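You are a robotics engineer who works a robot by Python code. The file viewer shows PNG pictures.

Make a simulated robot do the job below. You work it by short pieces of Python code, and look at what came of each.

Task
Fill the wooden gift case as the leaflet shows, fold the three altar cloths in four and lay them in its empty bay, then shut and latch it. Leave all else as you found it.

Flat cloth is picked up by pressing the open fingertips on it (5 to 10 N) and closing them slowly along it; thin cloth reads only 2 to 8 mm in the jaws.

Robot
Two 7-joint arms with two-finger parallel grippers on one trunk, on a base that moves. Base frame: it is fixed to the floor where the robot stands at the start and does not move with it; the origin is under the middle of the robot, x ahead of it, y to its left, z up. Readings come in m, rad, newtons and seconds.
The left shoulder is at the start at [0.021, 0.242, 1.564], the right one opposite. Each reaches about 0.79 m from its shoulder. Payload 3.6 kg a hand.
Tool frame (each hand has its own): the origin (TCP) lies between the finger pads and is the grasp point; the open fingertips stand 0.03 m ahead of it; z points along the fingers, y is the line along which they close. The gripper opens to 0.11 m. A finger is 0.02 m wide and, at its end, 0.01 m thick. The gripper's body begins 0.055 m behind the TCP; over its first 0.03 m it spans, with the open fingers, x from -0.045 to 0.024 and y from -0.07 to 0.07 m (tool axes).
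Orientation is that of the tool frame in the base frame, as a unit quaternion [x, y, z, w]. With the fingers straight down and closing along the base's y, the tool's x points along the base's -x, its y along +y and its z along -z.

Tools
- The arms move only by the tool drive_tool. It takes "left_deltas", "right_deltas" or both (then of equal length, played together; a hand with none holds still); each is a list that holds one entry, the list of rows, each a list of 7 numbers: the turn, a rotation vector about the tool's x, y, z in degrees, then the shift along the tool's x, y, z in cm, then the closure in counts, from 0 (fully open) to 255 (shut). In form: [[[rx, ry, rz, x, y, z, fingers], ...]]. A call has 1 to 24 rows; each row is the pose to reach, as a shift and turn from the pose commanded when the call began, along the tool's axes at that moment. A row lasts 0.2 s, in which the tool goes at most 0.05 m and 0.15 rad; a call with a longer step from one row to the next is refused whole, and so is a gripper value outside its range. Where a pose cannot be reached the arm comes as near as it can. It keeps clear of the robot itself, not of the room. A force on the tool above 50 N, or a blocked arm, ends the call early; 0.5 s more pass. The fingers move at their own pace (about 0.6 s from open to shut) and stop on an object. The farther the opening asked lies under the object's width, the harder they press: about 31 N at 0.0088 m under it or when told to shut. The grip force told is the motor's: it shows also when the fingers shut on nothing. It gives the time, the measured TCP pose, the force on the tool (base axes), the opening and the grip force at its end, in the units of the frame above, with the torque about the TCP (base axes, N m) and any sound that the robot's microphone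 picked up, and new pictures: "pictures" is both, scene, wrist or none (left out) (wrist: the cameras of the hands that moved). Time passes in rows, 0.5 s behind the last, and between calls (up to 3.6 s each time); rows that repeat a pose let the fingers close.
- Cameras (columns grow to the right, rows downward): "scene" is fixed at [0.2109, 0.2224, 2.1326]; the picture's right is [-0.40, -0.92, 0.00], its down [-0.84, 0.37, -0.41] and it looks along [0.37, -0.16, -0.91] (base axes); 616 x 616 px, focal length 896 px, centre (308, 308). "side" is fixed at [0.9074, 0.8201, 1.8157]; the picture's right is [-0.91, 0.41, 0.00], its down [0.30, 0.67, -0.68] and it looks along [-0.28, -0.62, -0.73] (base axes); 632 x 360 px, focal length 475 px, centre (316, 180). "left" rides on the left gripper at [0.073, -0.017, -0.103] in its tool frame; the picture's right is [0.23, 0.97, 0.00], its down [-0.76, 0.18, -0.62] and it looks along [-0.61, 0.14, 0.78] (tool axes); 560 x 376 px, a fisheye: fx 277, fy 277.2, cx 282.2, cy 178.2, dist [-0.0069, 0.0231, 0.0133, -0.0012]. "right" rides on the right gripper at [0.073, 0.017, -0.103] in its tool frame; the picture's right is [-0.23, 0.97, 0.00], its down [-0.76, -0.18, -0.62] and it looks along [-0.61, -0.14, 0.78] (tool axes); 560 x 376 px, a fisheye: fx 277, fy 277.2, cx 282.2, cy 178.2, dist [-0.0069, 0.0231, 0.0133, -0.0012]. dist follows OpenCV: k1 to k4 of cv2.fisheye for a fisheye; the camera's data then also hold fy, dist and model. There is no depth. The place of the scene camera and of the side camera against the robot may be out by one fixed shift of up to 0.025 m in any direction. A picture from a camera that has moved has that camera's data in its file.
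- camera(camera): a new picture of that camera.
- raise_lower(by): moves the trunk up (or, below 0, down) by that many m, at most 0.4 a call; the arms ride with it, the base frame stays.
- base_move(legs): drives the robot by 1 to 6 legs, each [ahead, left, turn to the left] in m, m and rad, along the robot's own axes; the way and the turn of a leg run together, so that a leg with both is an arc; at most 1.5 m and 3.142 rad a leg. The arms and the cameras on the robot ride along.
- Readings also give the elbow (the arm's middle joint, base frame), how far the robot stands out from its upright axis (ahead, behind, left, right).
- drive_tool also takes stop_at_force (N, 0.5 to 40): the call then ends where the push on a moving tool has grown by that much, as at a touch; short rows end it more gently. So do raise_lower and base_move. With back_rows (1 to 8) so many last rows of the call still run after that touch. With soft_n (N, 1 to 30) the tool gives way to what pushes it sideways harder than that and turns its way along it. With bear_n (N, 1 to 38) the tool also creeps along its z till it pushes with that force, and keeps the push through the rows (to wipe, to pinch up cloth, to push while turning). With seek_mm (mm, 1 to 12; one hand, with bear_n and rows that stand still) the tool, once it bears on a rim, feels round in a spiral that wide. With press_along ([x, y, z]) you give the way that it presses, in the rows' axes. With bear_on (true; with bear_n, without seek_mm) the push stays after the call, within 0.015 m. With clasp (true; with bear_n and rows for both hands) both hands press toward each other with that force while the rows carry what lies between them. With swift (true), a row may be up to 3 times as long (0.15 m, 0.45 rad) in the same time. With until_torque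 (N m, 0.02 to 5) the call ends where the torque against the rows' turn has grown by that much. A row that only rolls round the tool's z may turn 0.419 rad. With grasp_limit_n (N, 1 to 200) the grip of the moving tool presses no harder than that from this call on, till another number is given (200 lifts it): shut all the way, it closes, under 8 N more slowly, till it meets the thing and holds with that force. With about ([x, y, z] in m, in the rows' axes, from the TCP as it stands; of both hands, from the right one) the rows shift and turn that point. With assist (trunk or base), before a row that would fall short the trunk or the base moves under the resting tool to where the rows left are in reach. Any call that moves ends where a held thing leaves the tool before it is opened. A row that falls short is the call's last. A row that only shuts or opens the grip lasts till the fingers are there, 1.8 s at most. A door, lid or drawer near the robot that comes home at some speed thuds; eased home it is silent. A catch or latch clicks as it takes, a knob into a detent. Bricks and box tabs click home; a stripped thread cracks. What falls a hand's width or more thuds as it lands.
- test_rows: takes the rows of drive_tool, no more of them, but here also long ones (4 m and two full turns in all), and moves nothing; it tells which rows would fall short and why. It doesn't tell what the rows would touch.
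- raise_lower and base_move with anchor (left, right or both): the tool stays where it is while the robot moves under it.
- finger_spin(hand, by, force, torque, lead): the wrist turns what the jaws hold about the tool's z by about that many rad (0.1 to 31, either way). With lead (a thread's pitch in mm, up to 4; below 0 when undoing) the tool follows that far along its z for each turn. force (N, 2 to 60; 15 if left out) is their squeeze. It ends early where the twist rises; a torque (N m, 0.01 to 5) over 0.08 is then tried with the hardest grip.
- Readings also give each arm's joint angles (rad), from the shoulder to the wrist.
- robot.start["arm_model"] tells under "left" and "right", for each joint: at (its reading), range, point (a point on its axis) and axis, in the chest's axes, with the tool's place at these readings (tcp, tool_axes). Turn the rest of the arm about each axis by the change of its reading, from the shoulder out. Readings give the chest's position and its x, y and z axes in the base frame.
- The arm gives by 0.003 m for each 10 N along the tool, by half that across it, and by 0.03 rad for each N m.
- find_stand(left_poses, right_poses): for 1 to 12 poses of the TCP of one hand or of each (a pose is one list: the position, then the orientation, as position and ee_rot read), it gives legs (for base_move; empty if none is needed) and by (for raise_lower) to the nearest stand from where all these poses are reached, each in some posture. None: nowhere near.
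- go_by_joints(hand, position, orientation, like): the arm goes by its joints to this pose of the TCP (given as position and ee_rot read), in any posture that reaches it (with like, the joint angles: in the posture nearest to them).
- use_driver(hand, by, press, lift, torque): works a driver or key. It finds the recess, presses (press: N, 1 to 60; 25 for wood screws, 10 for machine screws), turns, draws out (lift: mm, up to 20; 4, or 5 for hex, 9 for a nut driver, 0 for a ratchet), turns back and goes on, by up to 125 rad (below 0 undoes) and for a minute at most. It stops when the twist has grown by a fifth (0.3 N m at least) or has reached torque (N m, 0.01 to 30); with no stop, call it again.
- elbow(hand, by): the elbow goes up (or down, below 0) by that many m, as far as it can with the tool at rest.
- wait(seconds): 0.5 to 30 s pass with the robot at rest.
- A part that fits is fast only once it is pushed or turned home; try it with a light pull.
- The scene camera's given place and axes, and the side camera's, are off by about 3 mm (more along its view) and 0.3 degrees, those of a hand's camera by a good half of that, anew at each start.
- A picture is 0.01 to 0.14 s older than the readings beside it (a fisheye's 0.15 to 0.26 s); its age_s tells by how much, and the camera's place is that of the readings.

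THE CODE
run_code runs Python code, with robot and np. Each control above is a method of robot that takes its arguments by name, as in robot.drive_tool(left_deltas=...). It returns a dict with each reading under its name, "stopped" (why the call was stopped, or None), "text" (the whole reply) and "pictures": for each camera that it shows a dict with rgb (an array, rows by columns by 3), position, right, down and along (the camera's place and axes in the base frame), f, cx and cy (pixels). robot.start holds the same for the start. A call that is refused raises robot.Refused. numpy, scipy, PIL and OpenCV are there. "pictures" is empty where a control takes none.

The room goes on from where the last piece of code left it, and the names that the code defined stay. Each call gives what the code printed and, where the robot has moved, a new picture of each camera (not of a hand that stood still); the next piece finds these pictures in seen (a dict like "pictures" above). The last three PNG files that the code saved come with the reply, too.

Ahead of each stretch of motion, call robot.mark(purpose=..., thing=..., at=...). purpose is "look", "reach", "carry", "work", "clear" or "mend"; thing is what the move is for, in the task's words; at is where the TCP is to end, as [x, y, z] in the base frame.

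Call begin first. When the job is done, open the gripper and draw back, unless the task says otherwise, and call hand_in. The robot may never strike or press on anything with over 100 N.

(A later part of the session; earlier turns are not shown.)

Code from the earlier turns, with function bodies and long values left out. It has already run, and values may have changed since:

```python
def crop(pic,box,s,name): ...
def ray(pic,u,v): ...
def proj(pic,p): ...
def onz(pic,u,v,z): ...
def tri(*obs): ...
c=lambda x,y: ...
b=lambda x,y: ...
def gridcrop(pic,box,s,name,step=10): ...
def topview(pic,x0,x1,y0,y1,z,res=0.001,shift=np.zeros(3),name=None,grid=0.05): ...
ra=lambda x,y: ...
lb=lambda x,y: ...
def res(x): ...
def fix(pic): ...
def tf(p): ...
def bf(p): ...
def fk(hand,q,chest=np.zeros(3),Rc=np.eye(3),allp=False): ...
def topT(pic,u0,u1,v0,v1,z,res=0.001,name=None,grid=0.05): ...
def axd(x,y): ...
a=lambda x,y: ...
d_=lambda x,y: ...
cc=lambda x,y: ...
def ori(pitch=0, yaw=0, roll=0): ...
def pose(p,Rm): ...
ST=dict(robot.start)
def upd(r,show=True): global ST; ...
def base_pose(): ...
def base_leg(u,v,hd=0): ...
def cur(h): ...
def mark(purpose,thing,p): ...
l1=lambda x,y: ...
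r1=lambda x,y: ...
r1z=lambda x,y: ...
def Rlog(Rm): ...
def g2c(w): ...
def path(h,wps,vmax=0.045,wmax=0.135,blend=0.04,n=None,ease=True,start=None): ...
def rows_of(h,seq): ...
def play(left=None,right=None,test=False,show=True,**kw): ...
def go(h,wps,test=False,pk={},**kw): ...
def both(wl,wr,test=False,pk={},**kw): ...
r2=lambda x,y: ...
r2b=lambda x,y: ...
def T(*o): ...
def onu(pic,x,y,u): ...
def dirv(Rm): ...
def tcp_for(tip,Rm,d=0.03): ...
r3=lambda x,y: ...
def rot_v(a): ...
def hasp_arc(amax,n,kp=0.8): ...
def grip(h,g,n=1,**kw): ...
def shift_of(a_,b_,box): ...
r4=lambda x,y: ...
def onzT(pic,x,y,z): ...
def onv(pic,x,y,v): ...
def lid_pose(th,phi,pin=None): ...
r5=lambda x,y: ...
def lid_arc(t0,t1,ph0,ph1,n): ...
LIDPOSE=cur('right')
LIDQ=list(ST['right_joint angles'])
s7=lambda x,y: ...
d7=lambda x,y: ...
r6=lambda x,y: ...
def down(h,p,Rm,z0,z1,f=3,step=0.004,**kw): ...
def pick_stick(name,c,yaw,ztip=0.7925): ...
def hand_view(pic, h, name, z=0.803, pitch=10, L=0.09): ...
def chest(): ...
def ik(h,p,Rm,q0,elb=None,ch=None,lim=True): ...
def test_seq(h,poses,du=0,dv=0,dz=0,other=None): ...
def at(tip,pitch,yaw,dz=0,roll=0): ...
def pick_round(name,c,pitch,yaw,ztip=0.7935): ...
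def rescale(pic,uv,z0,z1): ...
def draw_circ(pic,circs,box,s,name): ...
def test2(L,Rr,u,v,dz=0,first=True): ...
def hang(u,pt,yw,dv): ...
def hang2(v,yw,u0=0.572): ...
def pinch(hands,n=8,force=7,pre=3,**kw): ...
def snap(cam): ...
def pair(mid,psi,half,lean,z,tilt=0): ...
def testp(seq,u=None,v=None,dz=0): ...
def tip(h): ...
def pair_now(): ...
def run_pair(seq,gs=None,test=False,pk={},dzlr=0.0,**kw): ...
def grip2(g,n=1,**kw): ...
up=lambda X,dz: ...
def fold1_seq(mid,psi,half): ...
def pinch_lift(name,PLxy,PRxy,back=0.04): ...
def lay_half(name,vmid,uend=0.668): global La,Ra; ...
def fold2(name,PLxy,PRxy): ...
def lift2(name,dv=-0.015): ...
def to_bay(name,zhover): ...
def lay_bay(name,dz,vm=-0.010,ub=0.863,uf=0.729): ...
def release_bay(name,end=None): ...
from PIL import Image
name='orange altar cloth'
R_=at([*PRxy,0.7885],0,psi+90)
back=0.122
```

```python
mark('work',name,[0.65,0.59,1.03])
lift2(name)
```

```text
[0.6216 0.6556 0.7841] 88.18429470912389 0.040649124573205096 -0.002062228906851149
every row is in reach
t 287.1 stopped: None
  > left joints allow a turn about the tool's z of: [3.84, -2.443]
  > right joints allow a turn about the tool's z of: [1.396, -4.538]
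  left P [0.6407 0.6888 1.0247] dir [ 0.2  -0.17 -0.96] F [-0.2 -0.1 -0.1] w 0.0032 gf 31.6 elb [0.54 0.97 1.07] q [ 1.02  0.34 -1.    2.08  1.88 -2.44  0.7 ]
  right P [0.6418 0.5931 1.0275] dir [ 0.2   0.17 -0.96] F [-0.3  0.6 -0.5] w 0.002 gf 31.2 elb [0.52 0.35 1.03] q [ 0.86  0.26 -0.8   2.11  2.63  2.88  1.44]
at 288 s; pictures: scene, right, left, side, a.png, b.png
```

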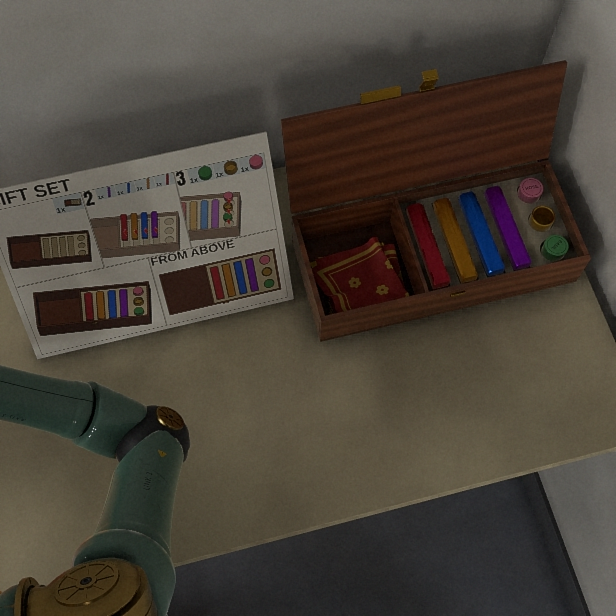

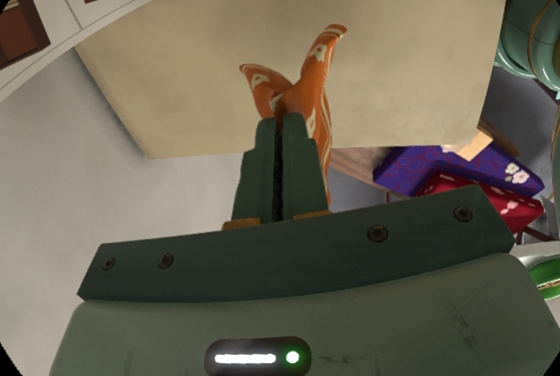

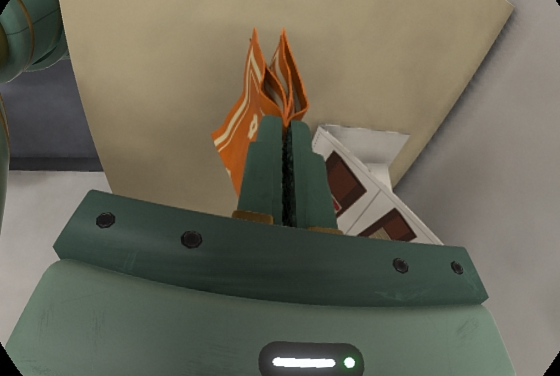

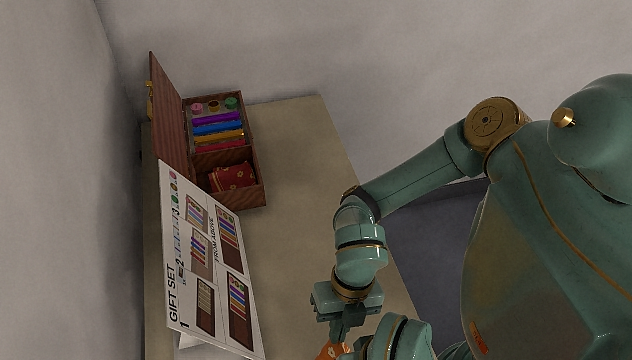

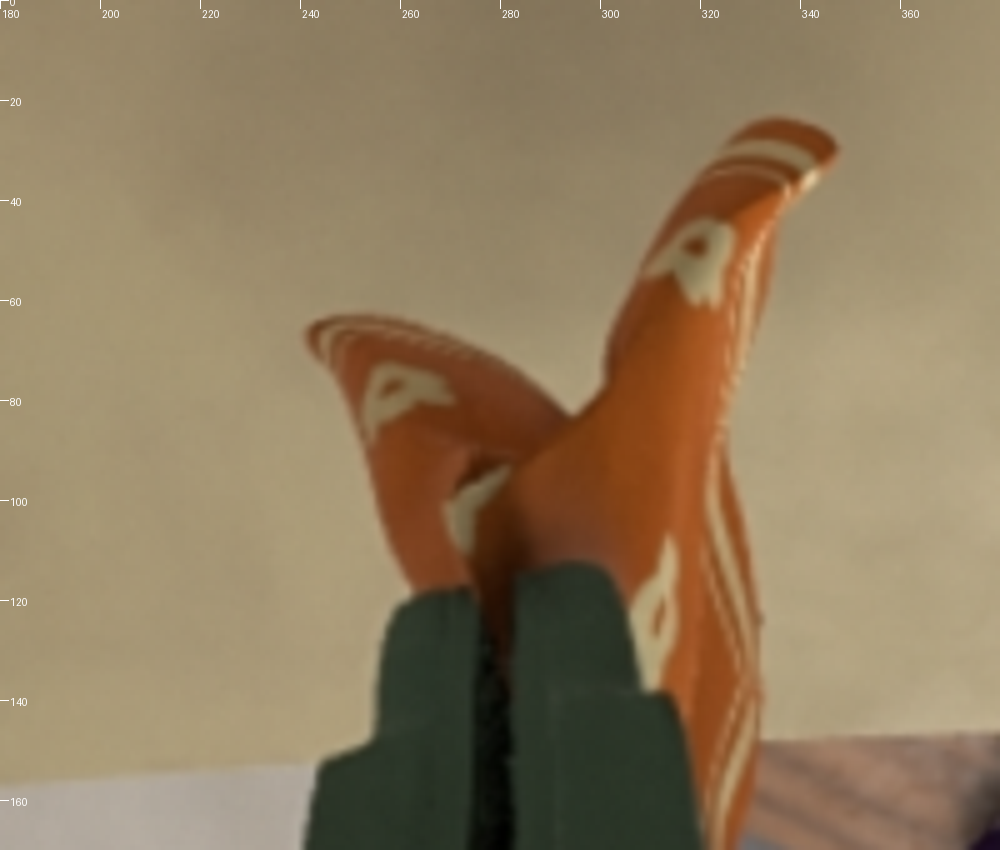

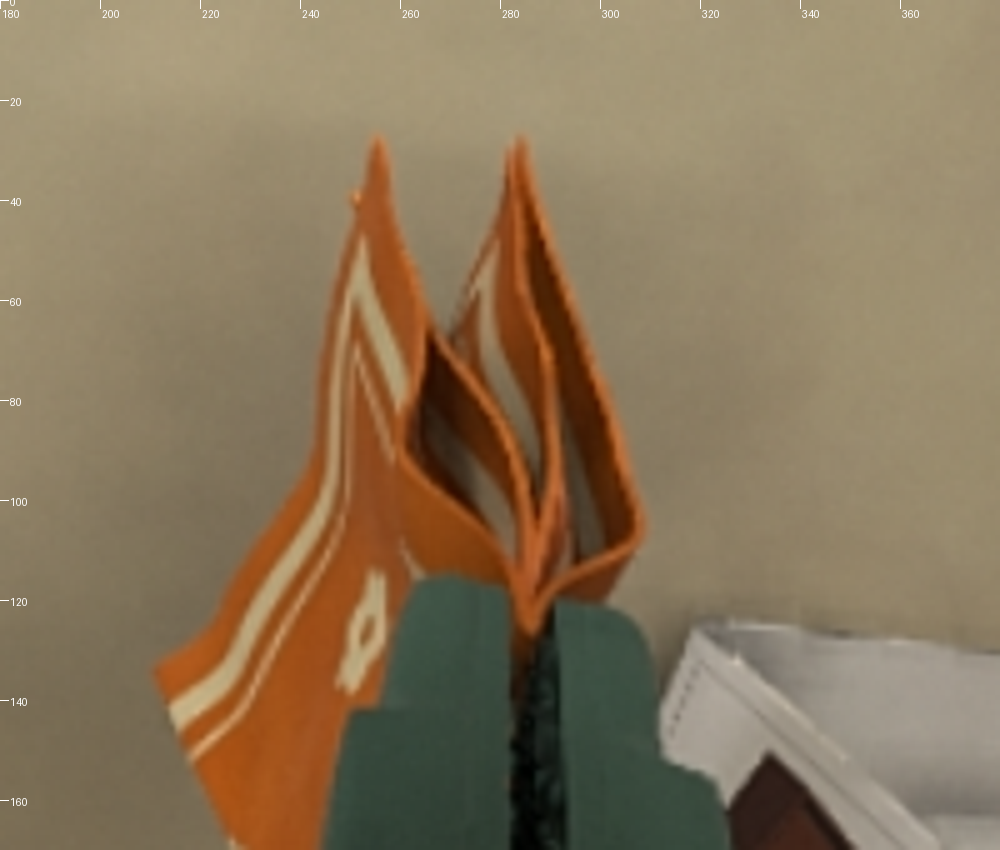

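```python
to_bay(name,0.968)
```

```text
t 291.3 stopped: None
  left P [0.646  0.1255 1.0249] dir [ 0.2  -0.18 -0.96] F [-0.4 -0.3  0. ] w 0.0032 gf 31.0 elb [0.54 0.4  1.07] q [ 1.02  0.34 -0.99  2.08  1.88 -2.44  0.69]
  right P [0.6481 0.0291 1.0276] dir [ 0.2   0.17 -0.97] F [-0.7  0.4 -0.6] w 0.002 gf 31.2 elb [ 0.53 -0.22  1.03] q [ 0.86  0.26 -0.79  2.11  2.63  2.88  1.44]
(np.float64(0.2407845320647658), np.float64(0.07960137635965707), np.float64(0.8756330730376528))
every row is in reach
t 294.3 stopped: None
  > left joints allow a turn about the tool's z of: [2.967, -2.269]
  > right joints allow a turn about the tool's z of: [1.396, -4.363]
  left P [0.8079 0.0347 0.9941] dir [ 0.4  -0.16 -0.9 ] F [0.  0.5 0.3] w 0.0032 gf 30.9 elb [0.56 0.28 1.08] q [ 1.07 -0.06 -0.92  1.31  1.11 -1.9  -0.06]
  right P [ 0.8078 -0.0596  0.9964] dir [ 0.4   0.15 -0.9 ] F [-0.5  0.2 -0.7] w 0.002 gf 30.8 elb [ 0.5  -0.16  1.  ] q [ 0.72  0.04 -0.25  1.69  2.53  2.31  1.05]
at 295 s; pictures: scene, right, left, side, a.png, b.png, c.png
```

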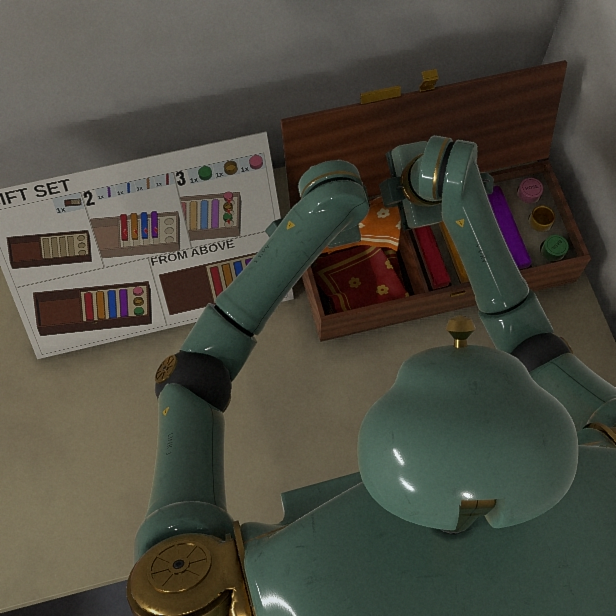

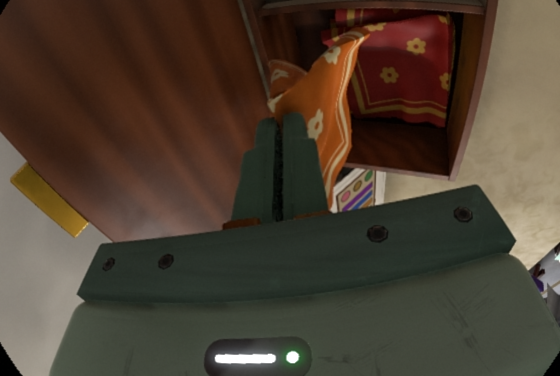

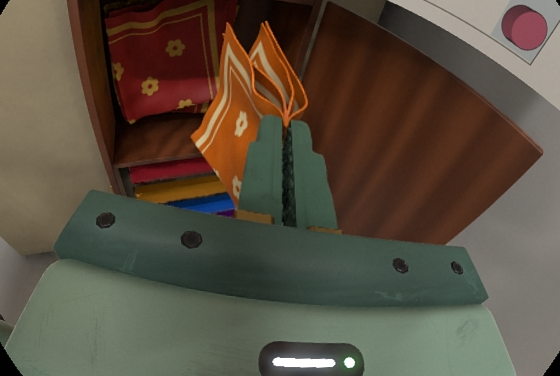

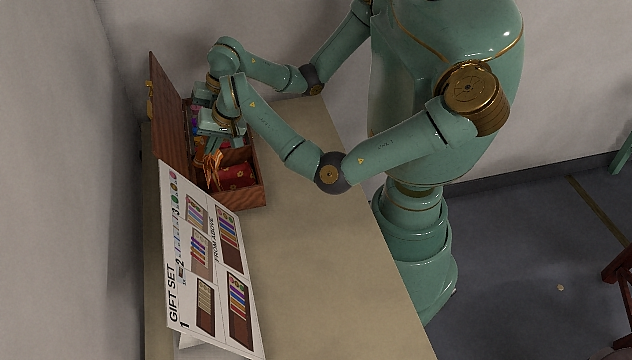

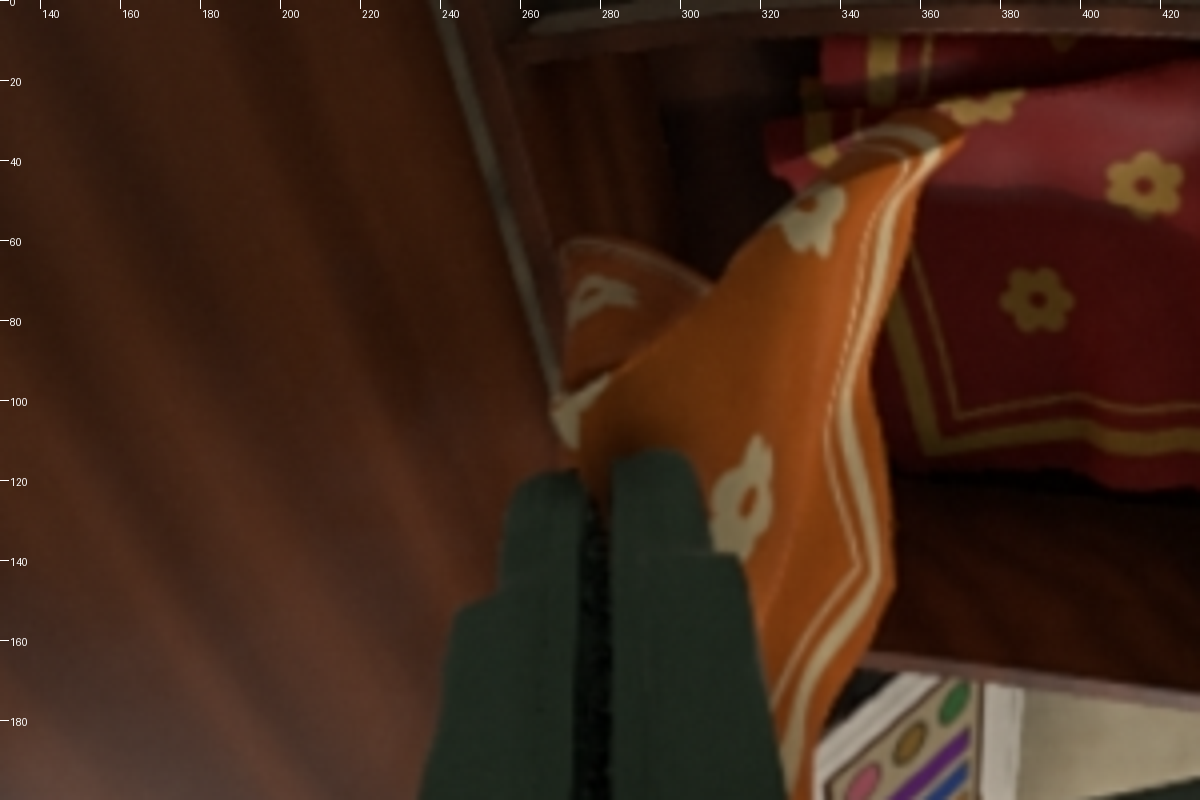

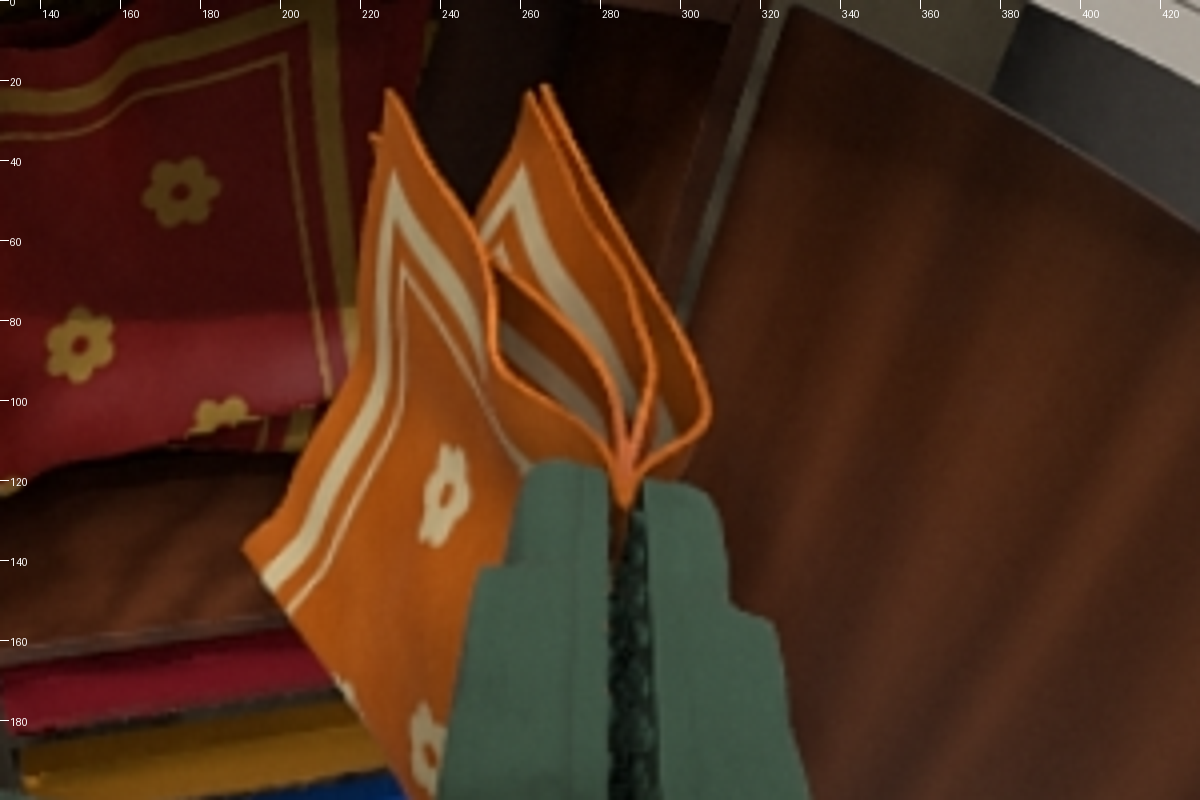

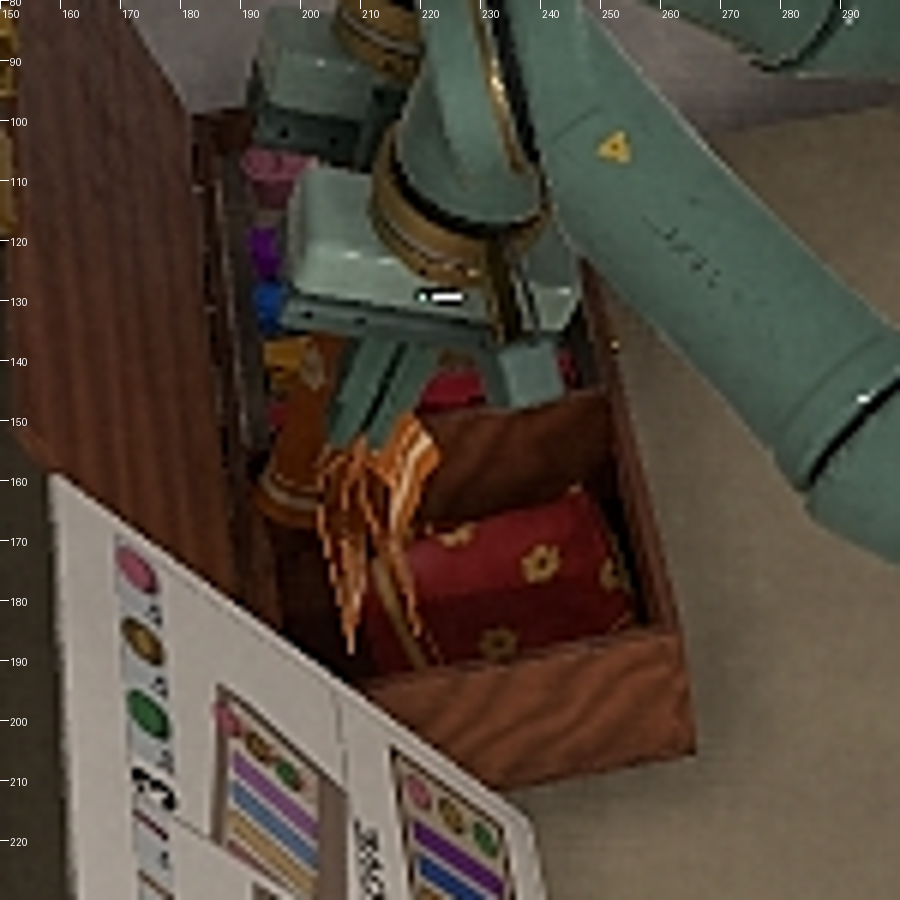

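```python
Ra=snap('right');La=snap('left');Dn=snap('side');Sn=snap('scene')
gridcrop(Sn,(320,180,440,300),8,'a.png',10)
print('near R',T((Ra,370,35),(La,191,137)))
print('far R',T((Ra,271,62),(Dn,193,163)))
print('near L',T((La,227,22),(Dn,219,185)))
print('far L',T((La,264,22),(Dn,208.5,189)))
print('red rear R',T((Ra,357,25),(La,212,101)))
print(pair_now())
```

```text
near R (array([ 0.7872, -0.0677,  0.852 ]), [0.0002, 0.0002])
far R (array([ 0.872 , -0.0483,  0.862 ]), [0.0041, 0.0041])
near L (array([0.8082, 0.057 , 0.864 ]), [0.0004, 0.0004])
far L (array([0.8382, 0.0582, 0.8591]), [0.002, 0.002])
red rear R (array([ 0.8125, -0.0592,  0.8009]), [0.0062, 0.0062])
(array([ 0.82  , -0.0126,  0.9682]), np.float64(-0.10338078245911746), np.float64(0.042480517384421275), np.float64(-0.002229027522021587))
at 295 s; pictures: a.png
```

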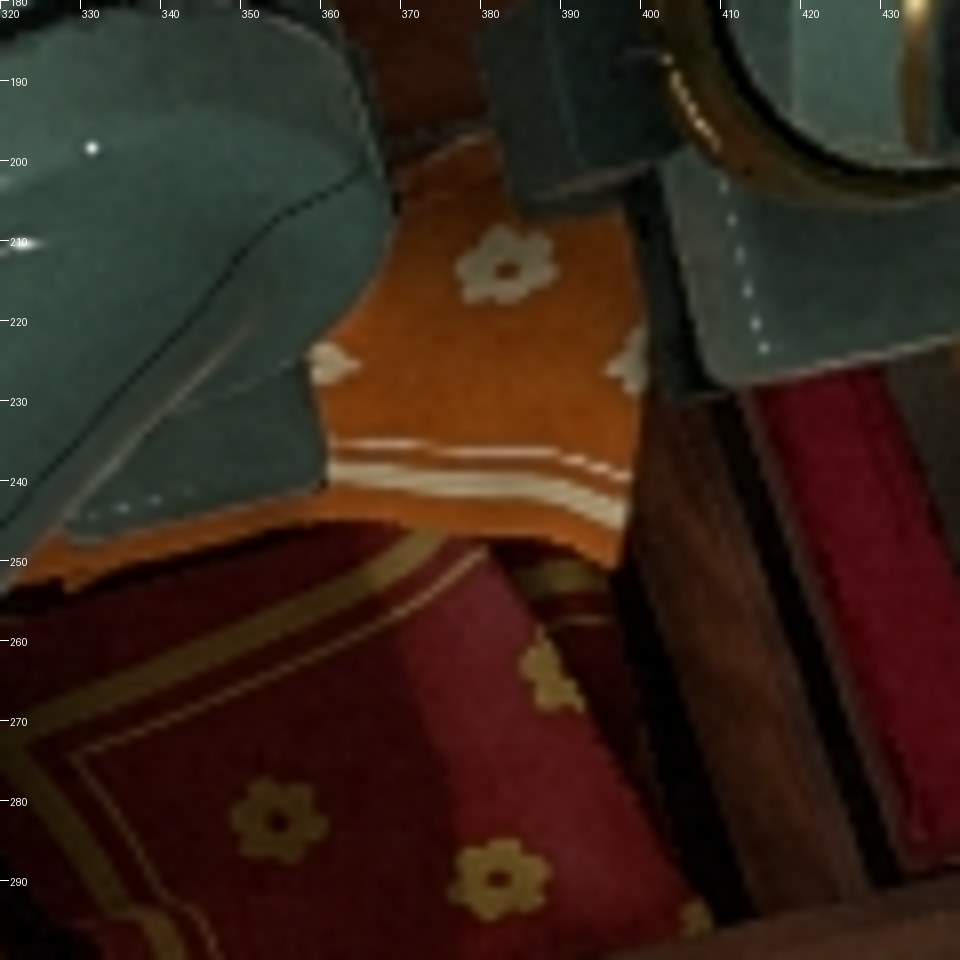

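```python
m,psi,half,dzlr=pair_now();vm=-0.011
seq=[pair([0.824,vm],0,half,9,0.948,26),pair([0.870,vm],0,half,9,0.937,30),pair([0.875,vm],0,half,9,0.917,30)]
seqb=[pair([0.832,vm],0,half,9,0.909,21),pair([0.777,vm],0,half,9,0.868,7),pair([0.731,vm],0,half,9,0.828,-7)]
print(testp(seq+seqb))
r=run_pair(seq,test=True,pk=dict(vmax=0.0135,wmax=0.08,blend=0.7),dzlr=dzlr)
if 'every row' in r['text']:
    mark('carry',name,seqb[-1][1][0])
    run_pair(seq,pk=dict(vmax=0.0135,wmax=0.08,blend=0.7),dzlr=dzlr)
    Ra=snap('right');La=snap('left');Dn=snap('side');Sn=snap('scene')
    gridcrop(Ra,(180,0,480,200),4,'a.png',20);gridcrop(La,(80,0,380,200),4,'b.png',20);gridcrop(Dn,(160,110,290,230),7,'c.png')
```

```text
every row is in reach
every row is in reach
t 296.6 stopped: None
  > left joints allow a turn about the tool's z of: [2.793, -2.793]
  > right joints allow a turn about the tool's z of: [0.698, -4.363]
  left P [0.8597 0.0363 0.941 ] dir [ 0.49 -0.16 -0.86] F [-0.2  0.1  0.1] w 0.0032 gf 30.7 elb [0.56 0.27 1.09] q [ 1.1  -0.1  -1.    1.01  0.89 -1.48 -0.3 ]
  right P [ 0.8604 -0.0582  0.9434] dir [ 0.5   0.16 -0.85] F [-0.2  0.1 -0.6] w 0.002 gf 31.3 elb [ 0.5  -0.11  1.  ] q [ 0.69 -0.15 -0.03  1.45  2.57  1.82  1.05]
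at 297 s; pictures: scene, right, left, side, a.png, b.png, c.png
```

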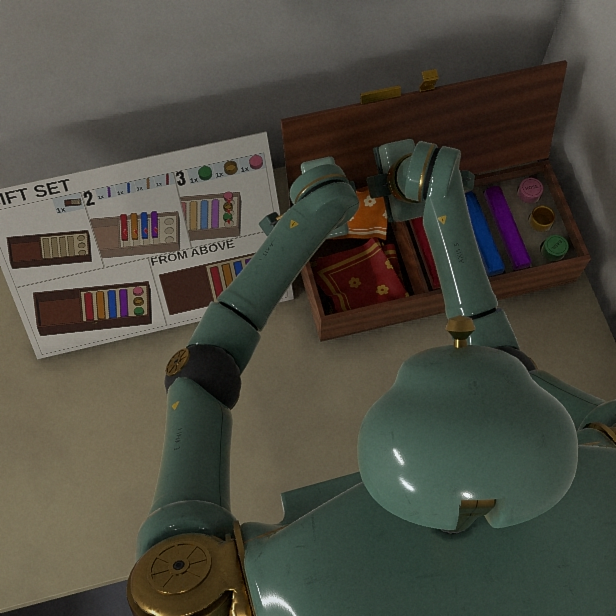

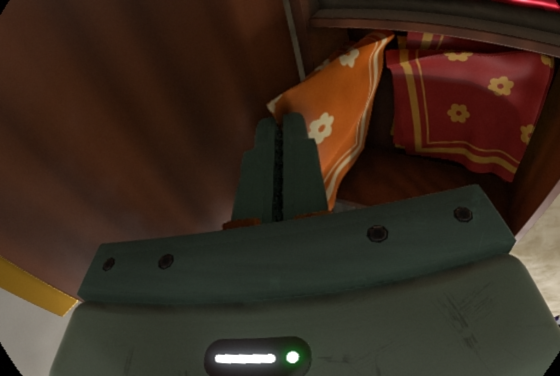

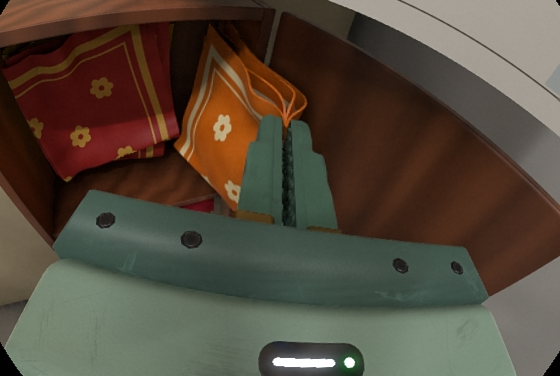

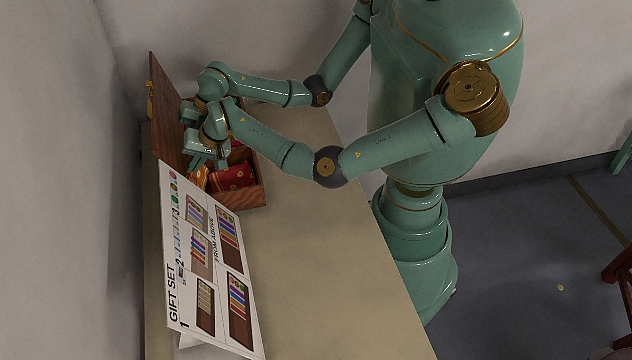

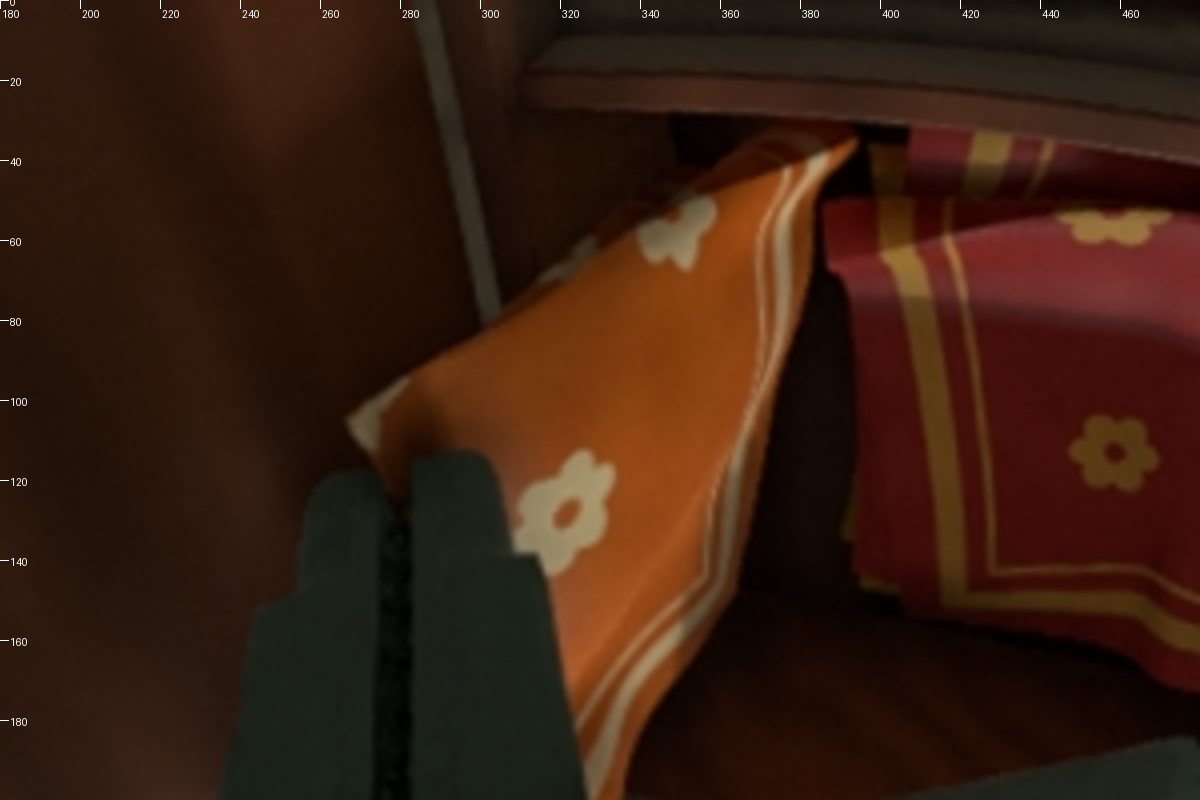

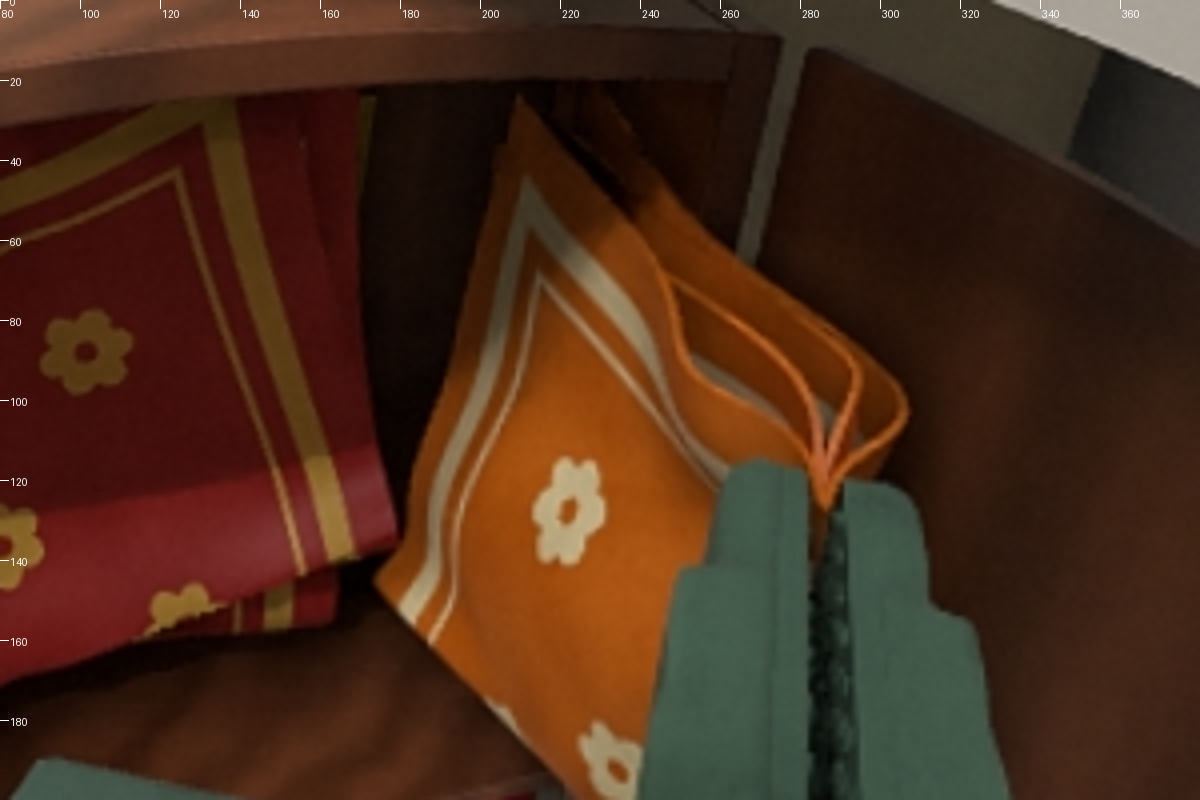

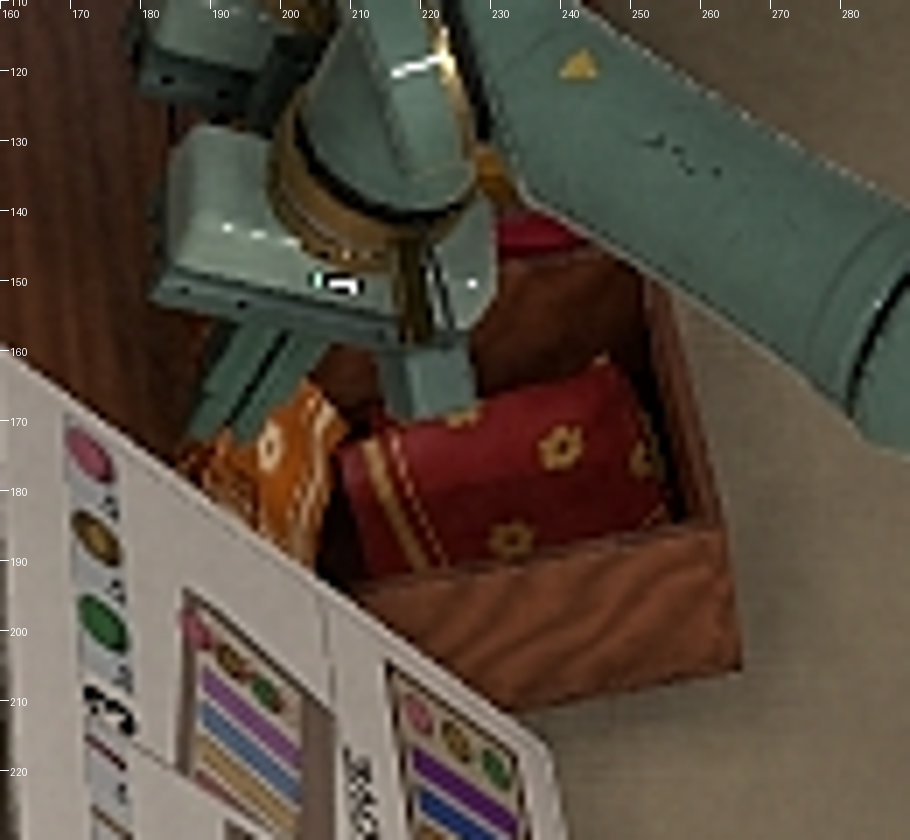

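```python
print('red top rear R a',T((Ra,387,66),(La,179,135)))
print('red top rear R b',T((Ra,386,50),(La,179,135)))
print('orange near R',T((Ra,395,36),(La,174,145)))
print('red flower',T((Ra,458.5,113),(La,101.5,88)))
print('red flower R',T((Ra,501,86),(La,81,136)))
print('red low rear R',T((Ra,407,33),(La,163,155)))
print('red front R',T((Ra,552,57),(La,68,180)))
```

```text
red top rear R a (array([ 0.8384, -0.0459,  0.813 ]), [0.0005, 0.0005])
red top rear R b (array([ 0.8406, -0.055 ,  0.8025]), [0.0007, 0.0007])
orange near R (array([ 0.8343, -0.0674,  0.8017]), [0.0002, 0.0002])
red flower (array([0.7742, 0.0026, 0.7895]), [0.0004, 0.0004])
red flower R (array([ 0.7459, -0.0369,  0.7976]), [0.0005, 0.0005])
red low rear R (array([ 0.8228, -0.0728,  0.8073]), [0.0012, 0.0012])
red front R (array([ 0.7202, -0.0743,  0.8112]), [0.0016, 0.0016])
at 297 s; pictures: none, as the robot has not moved
```

```python
m,psi,half,dzlr=pair_now()
seqb=[pair([0.832,vm],0,half,9,0.906,21),pair([0.777,vm],0,half,9,0.861,7),pair([0.732,vm],0,half,9,0.820,-7)]
r=run_pair(seqb,test=True,pk=dict(vmax=0.0135,wmax=0.08),dzlr=dzlr)
if 'every row' in r['text']:
    run_pair(seqb,pk=dict(vmax=0.0135,wmax=0.08),dzlr=dzlr)
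    gridcrop(snap('right'),(60,0,400,230),3.6,'a.png',20);gridcrop(snap('left'),(180,0,520,230),3.6,'b.png',20)
    gridcrop(snap('scene'),(290,190,440,340),6,'c.png')
```

```text
every row is in reach
t 299.9 stopped: None
  > left joints allow a turn about the tool's z of: [2.793, -3.316]
  > right joints allow a turn about the tool's z of: [1.745, -4.189]
  left P [0.7352 0.0355 0.8487] dir [-0.12 -0.16 -0.98] F [-0.1  0.4  0.2] w 0.0032 gf 30.6 elb [0.54 0.25 1.06] q [ 0.95 -0.17 -0.87  0.88  1.35 -1.91 -0.2 ]
  right P [ 0.7355 -0.0584  0.8513] dir [-0.12  0.16 -0.98] F [-0.5  0.  -0.3] w 0.002 gf 30.9 elb [ 0.48 -0.16  0.99] q [ 0.62  0.02 -0.24  1.35  2.5   2.49  0.92]
at 300 s; pictures: scene, right, left, side, a.png, b.png, c.png
```

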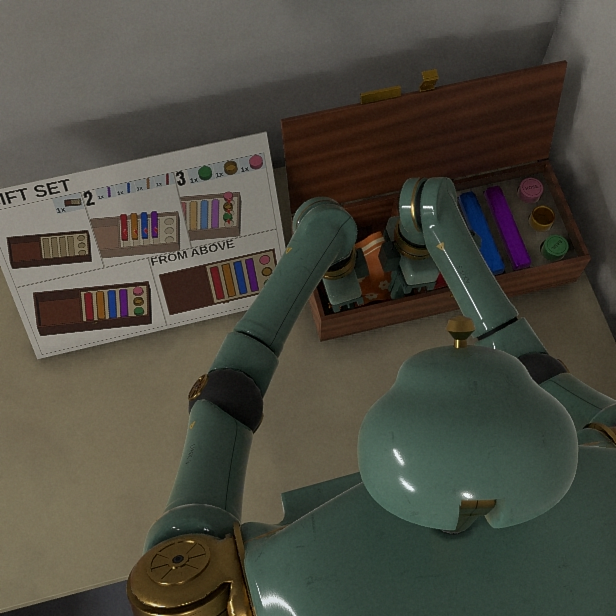

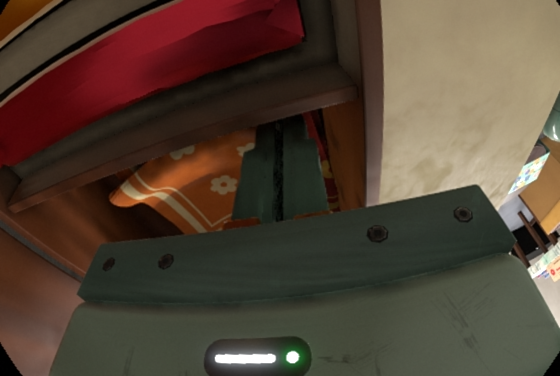

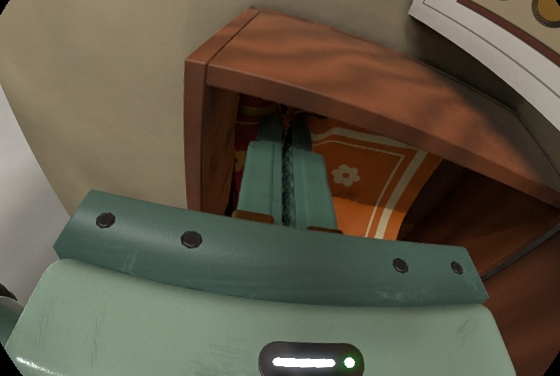

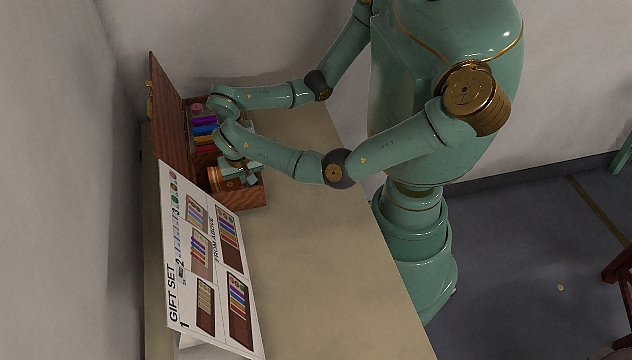

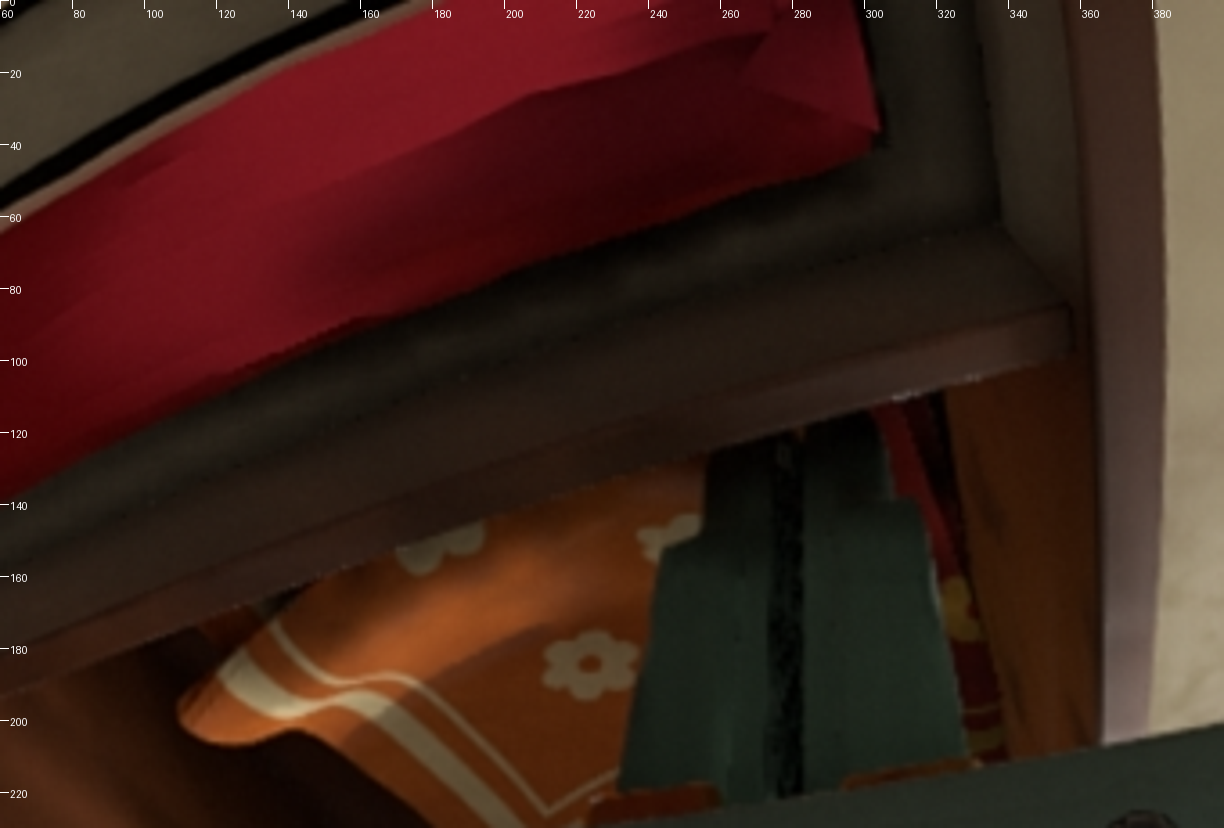

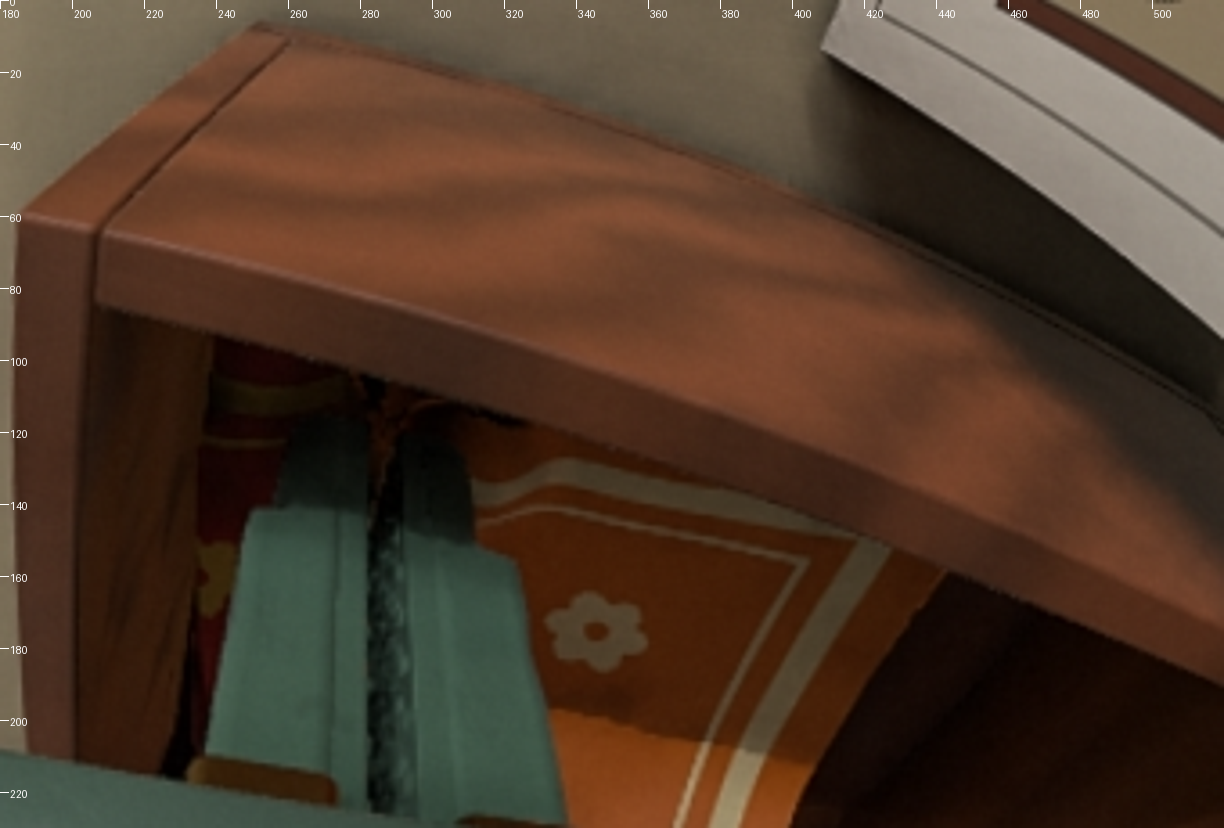

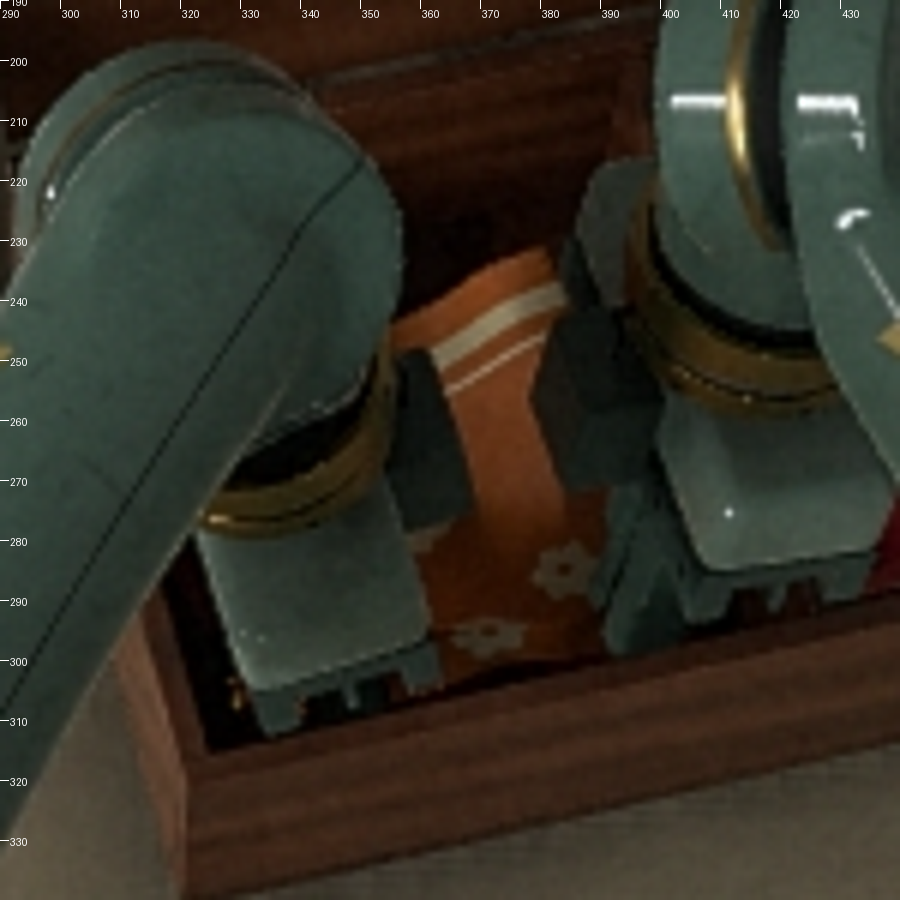

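```python
release_bay(name,end=pair([0.715,-0.006],0,0.075,3,0.935,6))
print(LIDPOSE,LIDQ,base_pose())
```

```text
t 300.7 stopped: None
  > left joints allow a turn about the tool's z of: [2.793, -3.316]
  > right joints allow a turn about the tool's z of: [1.745, -4.189]
  left P [0.735  0.036  0.8485] dir [-0.12 -0.16 -0.98] F [-0.   0.3  0. ] w 0.018 gf 0.1 elb [0.54 0.25 1.06] q [ 0.95 -0.17 -0.87  0.88  1.35 -1.91 -0.2 ]
  right P [ 0.7349 -0.0583  0.8507] dir [-0.12  0.16 -0.98] F [-0.7  0.1 -0.2] w 0.018 gf 0.0 elb [ 0.48 -0.16  0.98] q [ 0.62  0.02 -0.24  1.35  2.5   2.49  0.92]
t 302.6 stopped: None
  > left joints allow a turn about the tool's z of: [3.316, -2.618]
  > right joints allow a turn about the tool's z of: [1.92, -4.189]
  left P [0.7123 0.0704 0.964 ] dir [ 0.1  -0.05 -0.99] F [-0.3  0.4  0.1] w 0.0336 gf 0.1 elb [0.55 0.31 1.06] q [ 0.98  0.03 -0.95  1.52  1.63 -2.43  0.41]
  right P [ 0.7123 -0.0825  0.9657] dir [ 0.1   0.05 -0.99] F [-1.  -0.2 -0.5] w 0.0332 gf 0.1 elb [ 0.5  -0.25  1.01] q [ 0.71  0.33 -0.52  1.86  2.47  2.88  0.97]
(array([ 0.9365, -0.0703,  1.0857]), array([[-0.9246,  0.1658,  0.3429],
       [ 0.1559,  0.9862, -0.0563],
       [-0.3475,  0.0014, -0.9377]])) [1.374, -0.204, 0.129, 0.7, 2.269, 1.97, 2.574] (np.float64(0.24083380990367378), np.float64(0.07991374104170763), np.float64(0.8756330730376528))
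at 303 s; pictures: scene, right, left, side, c.png, b.png, a.png
```

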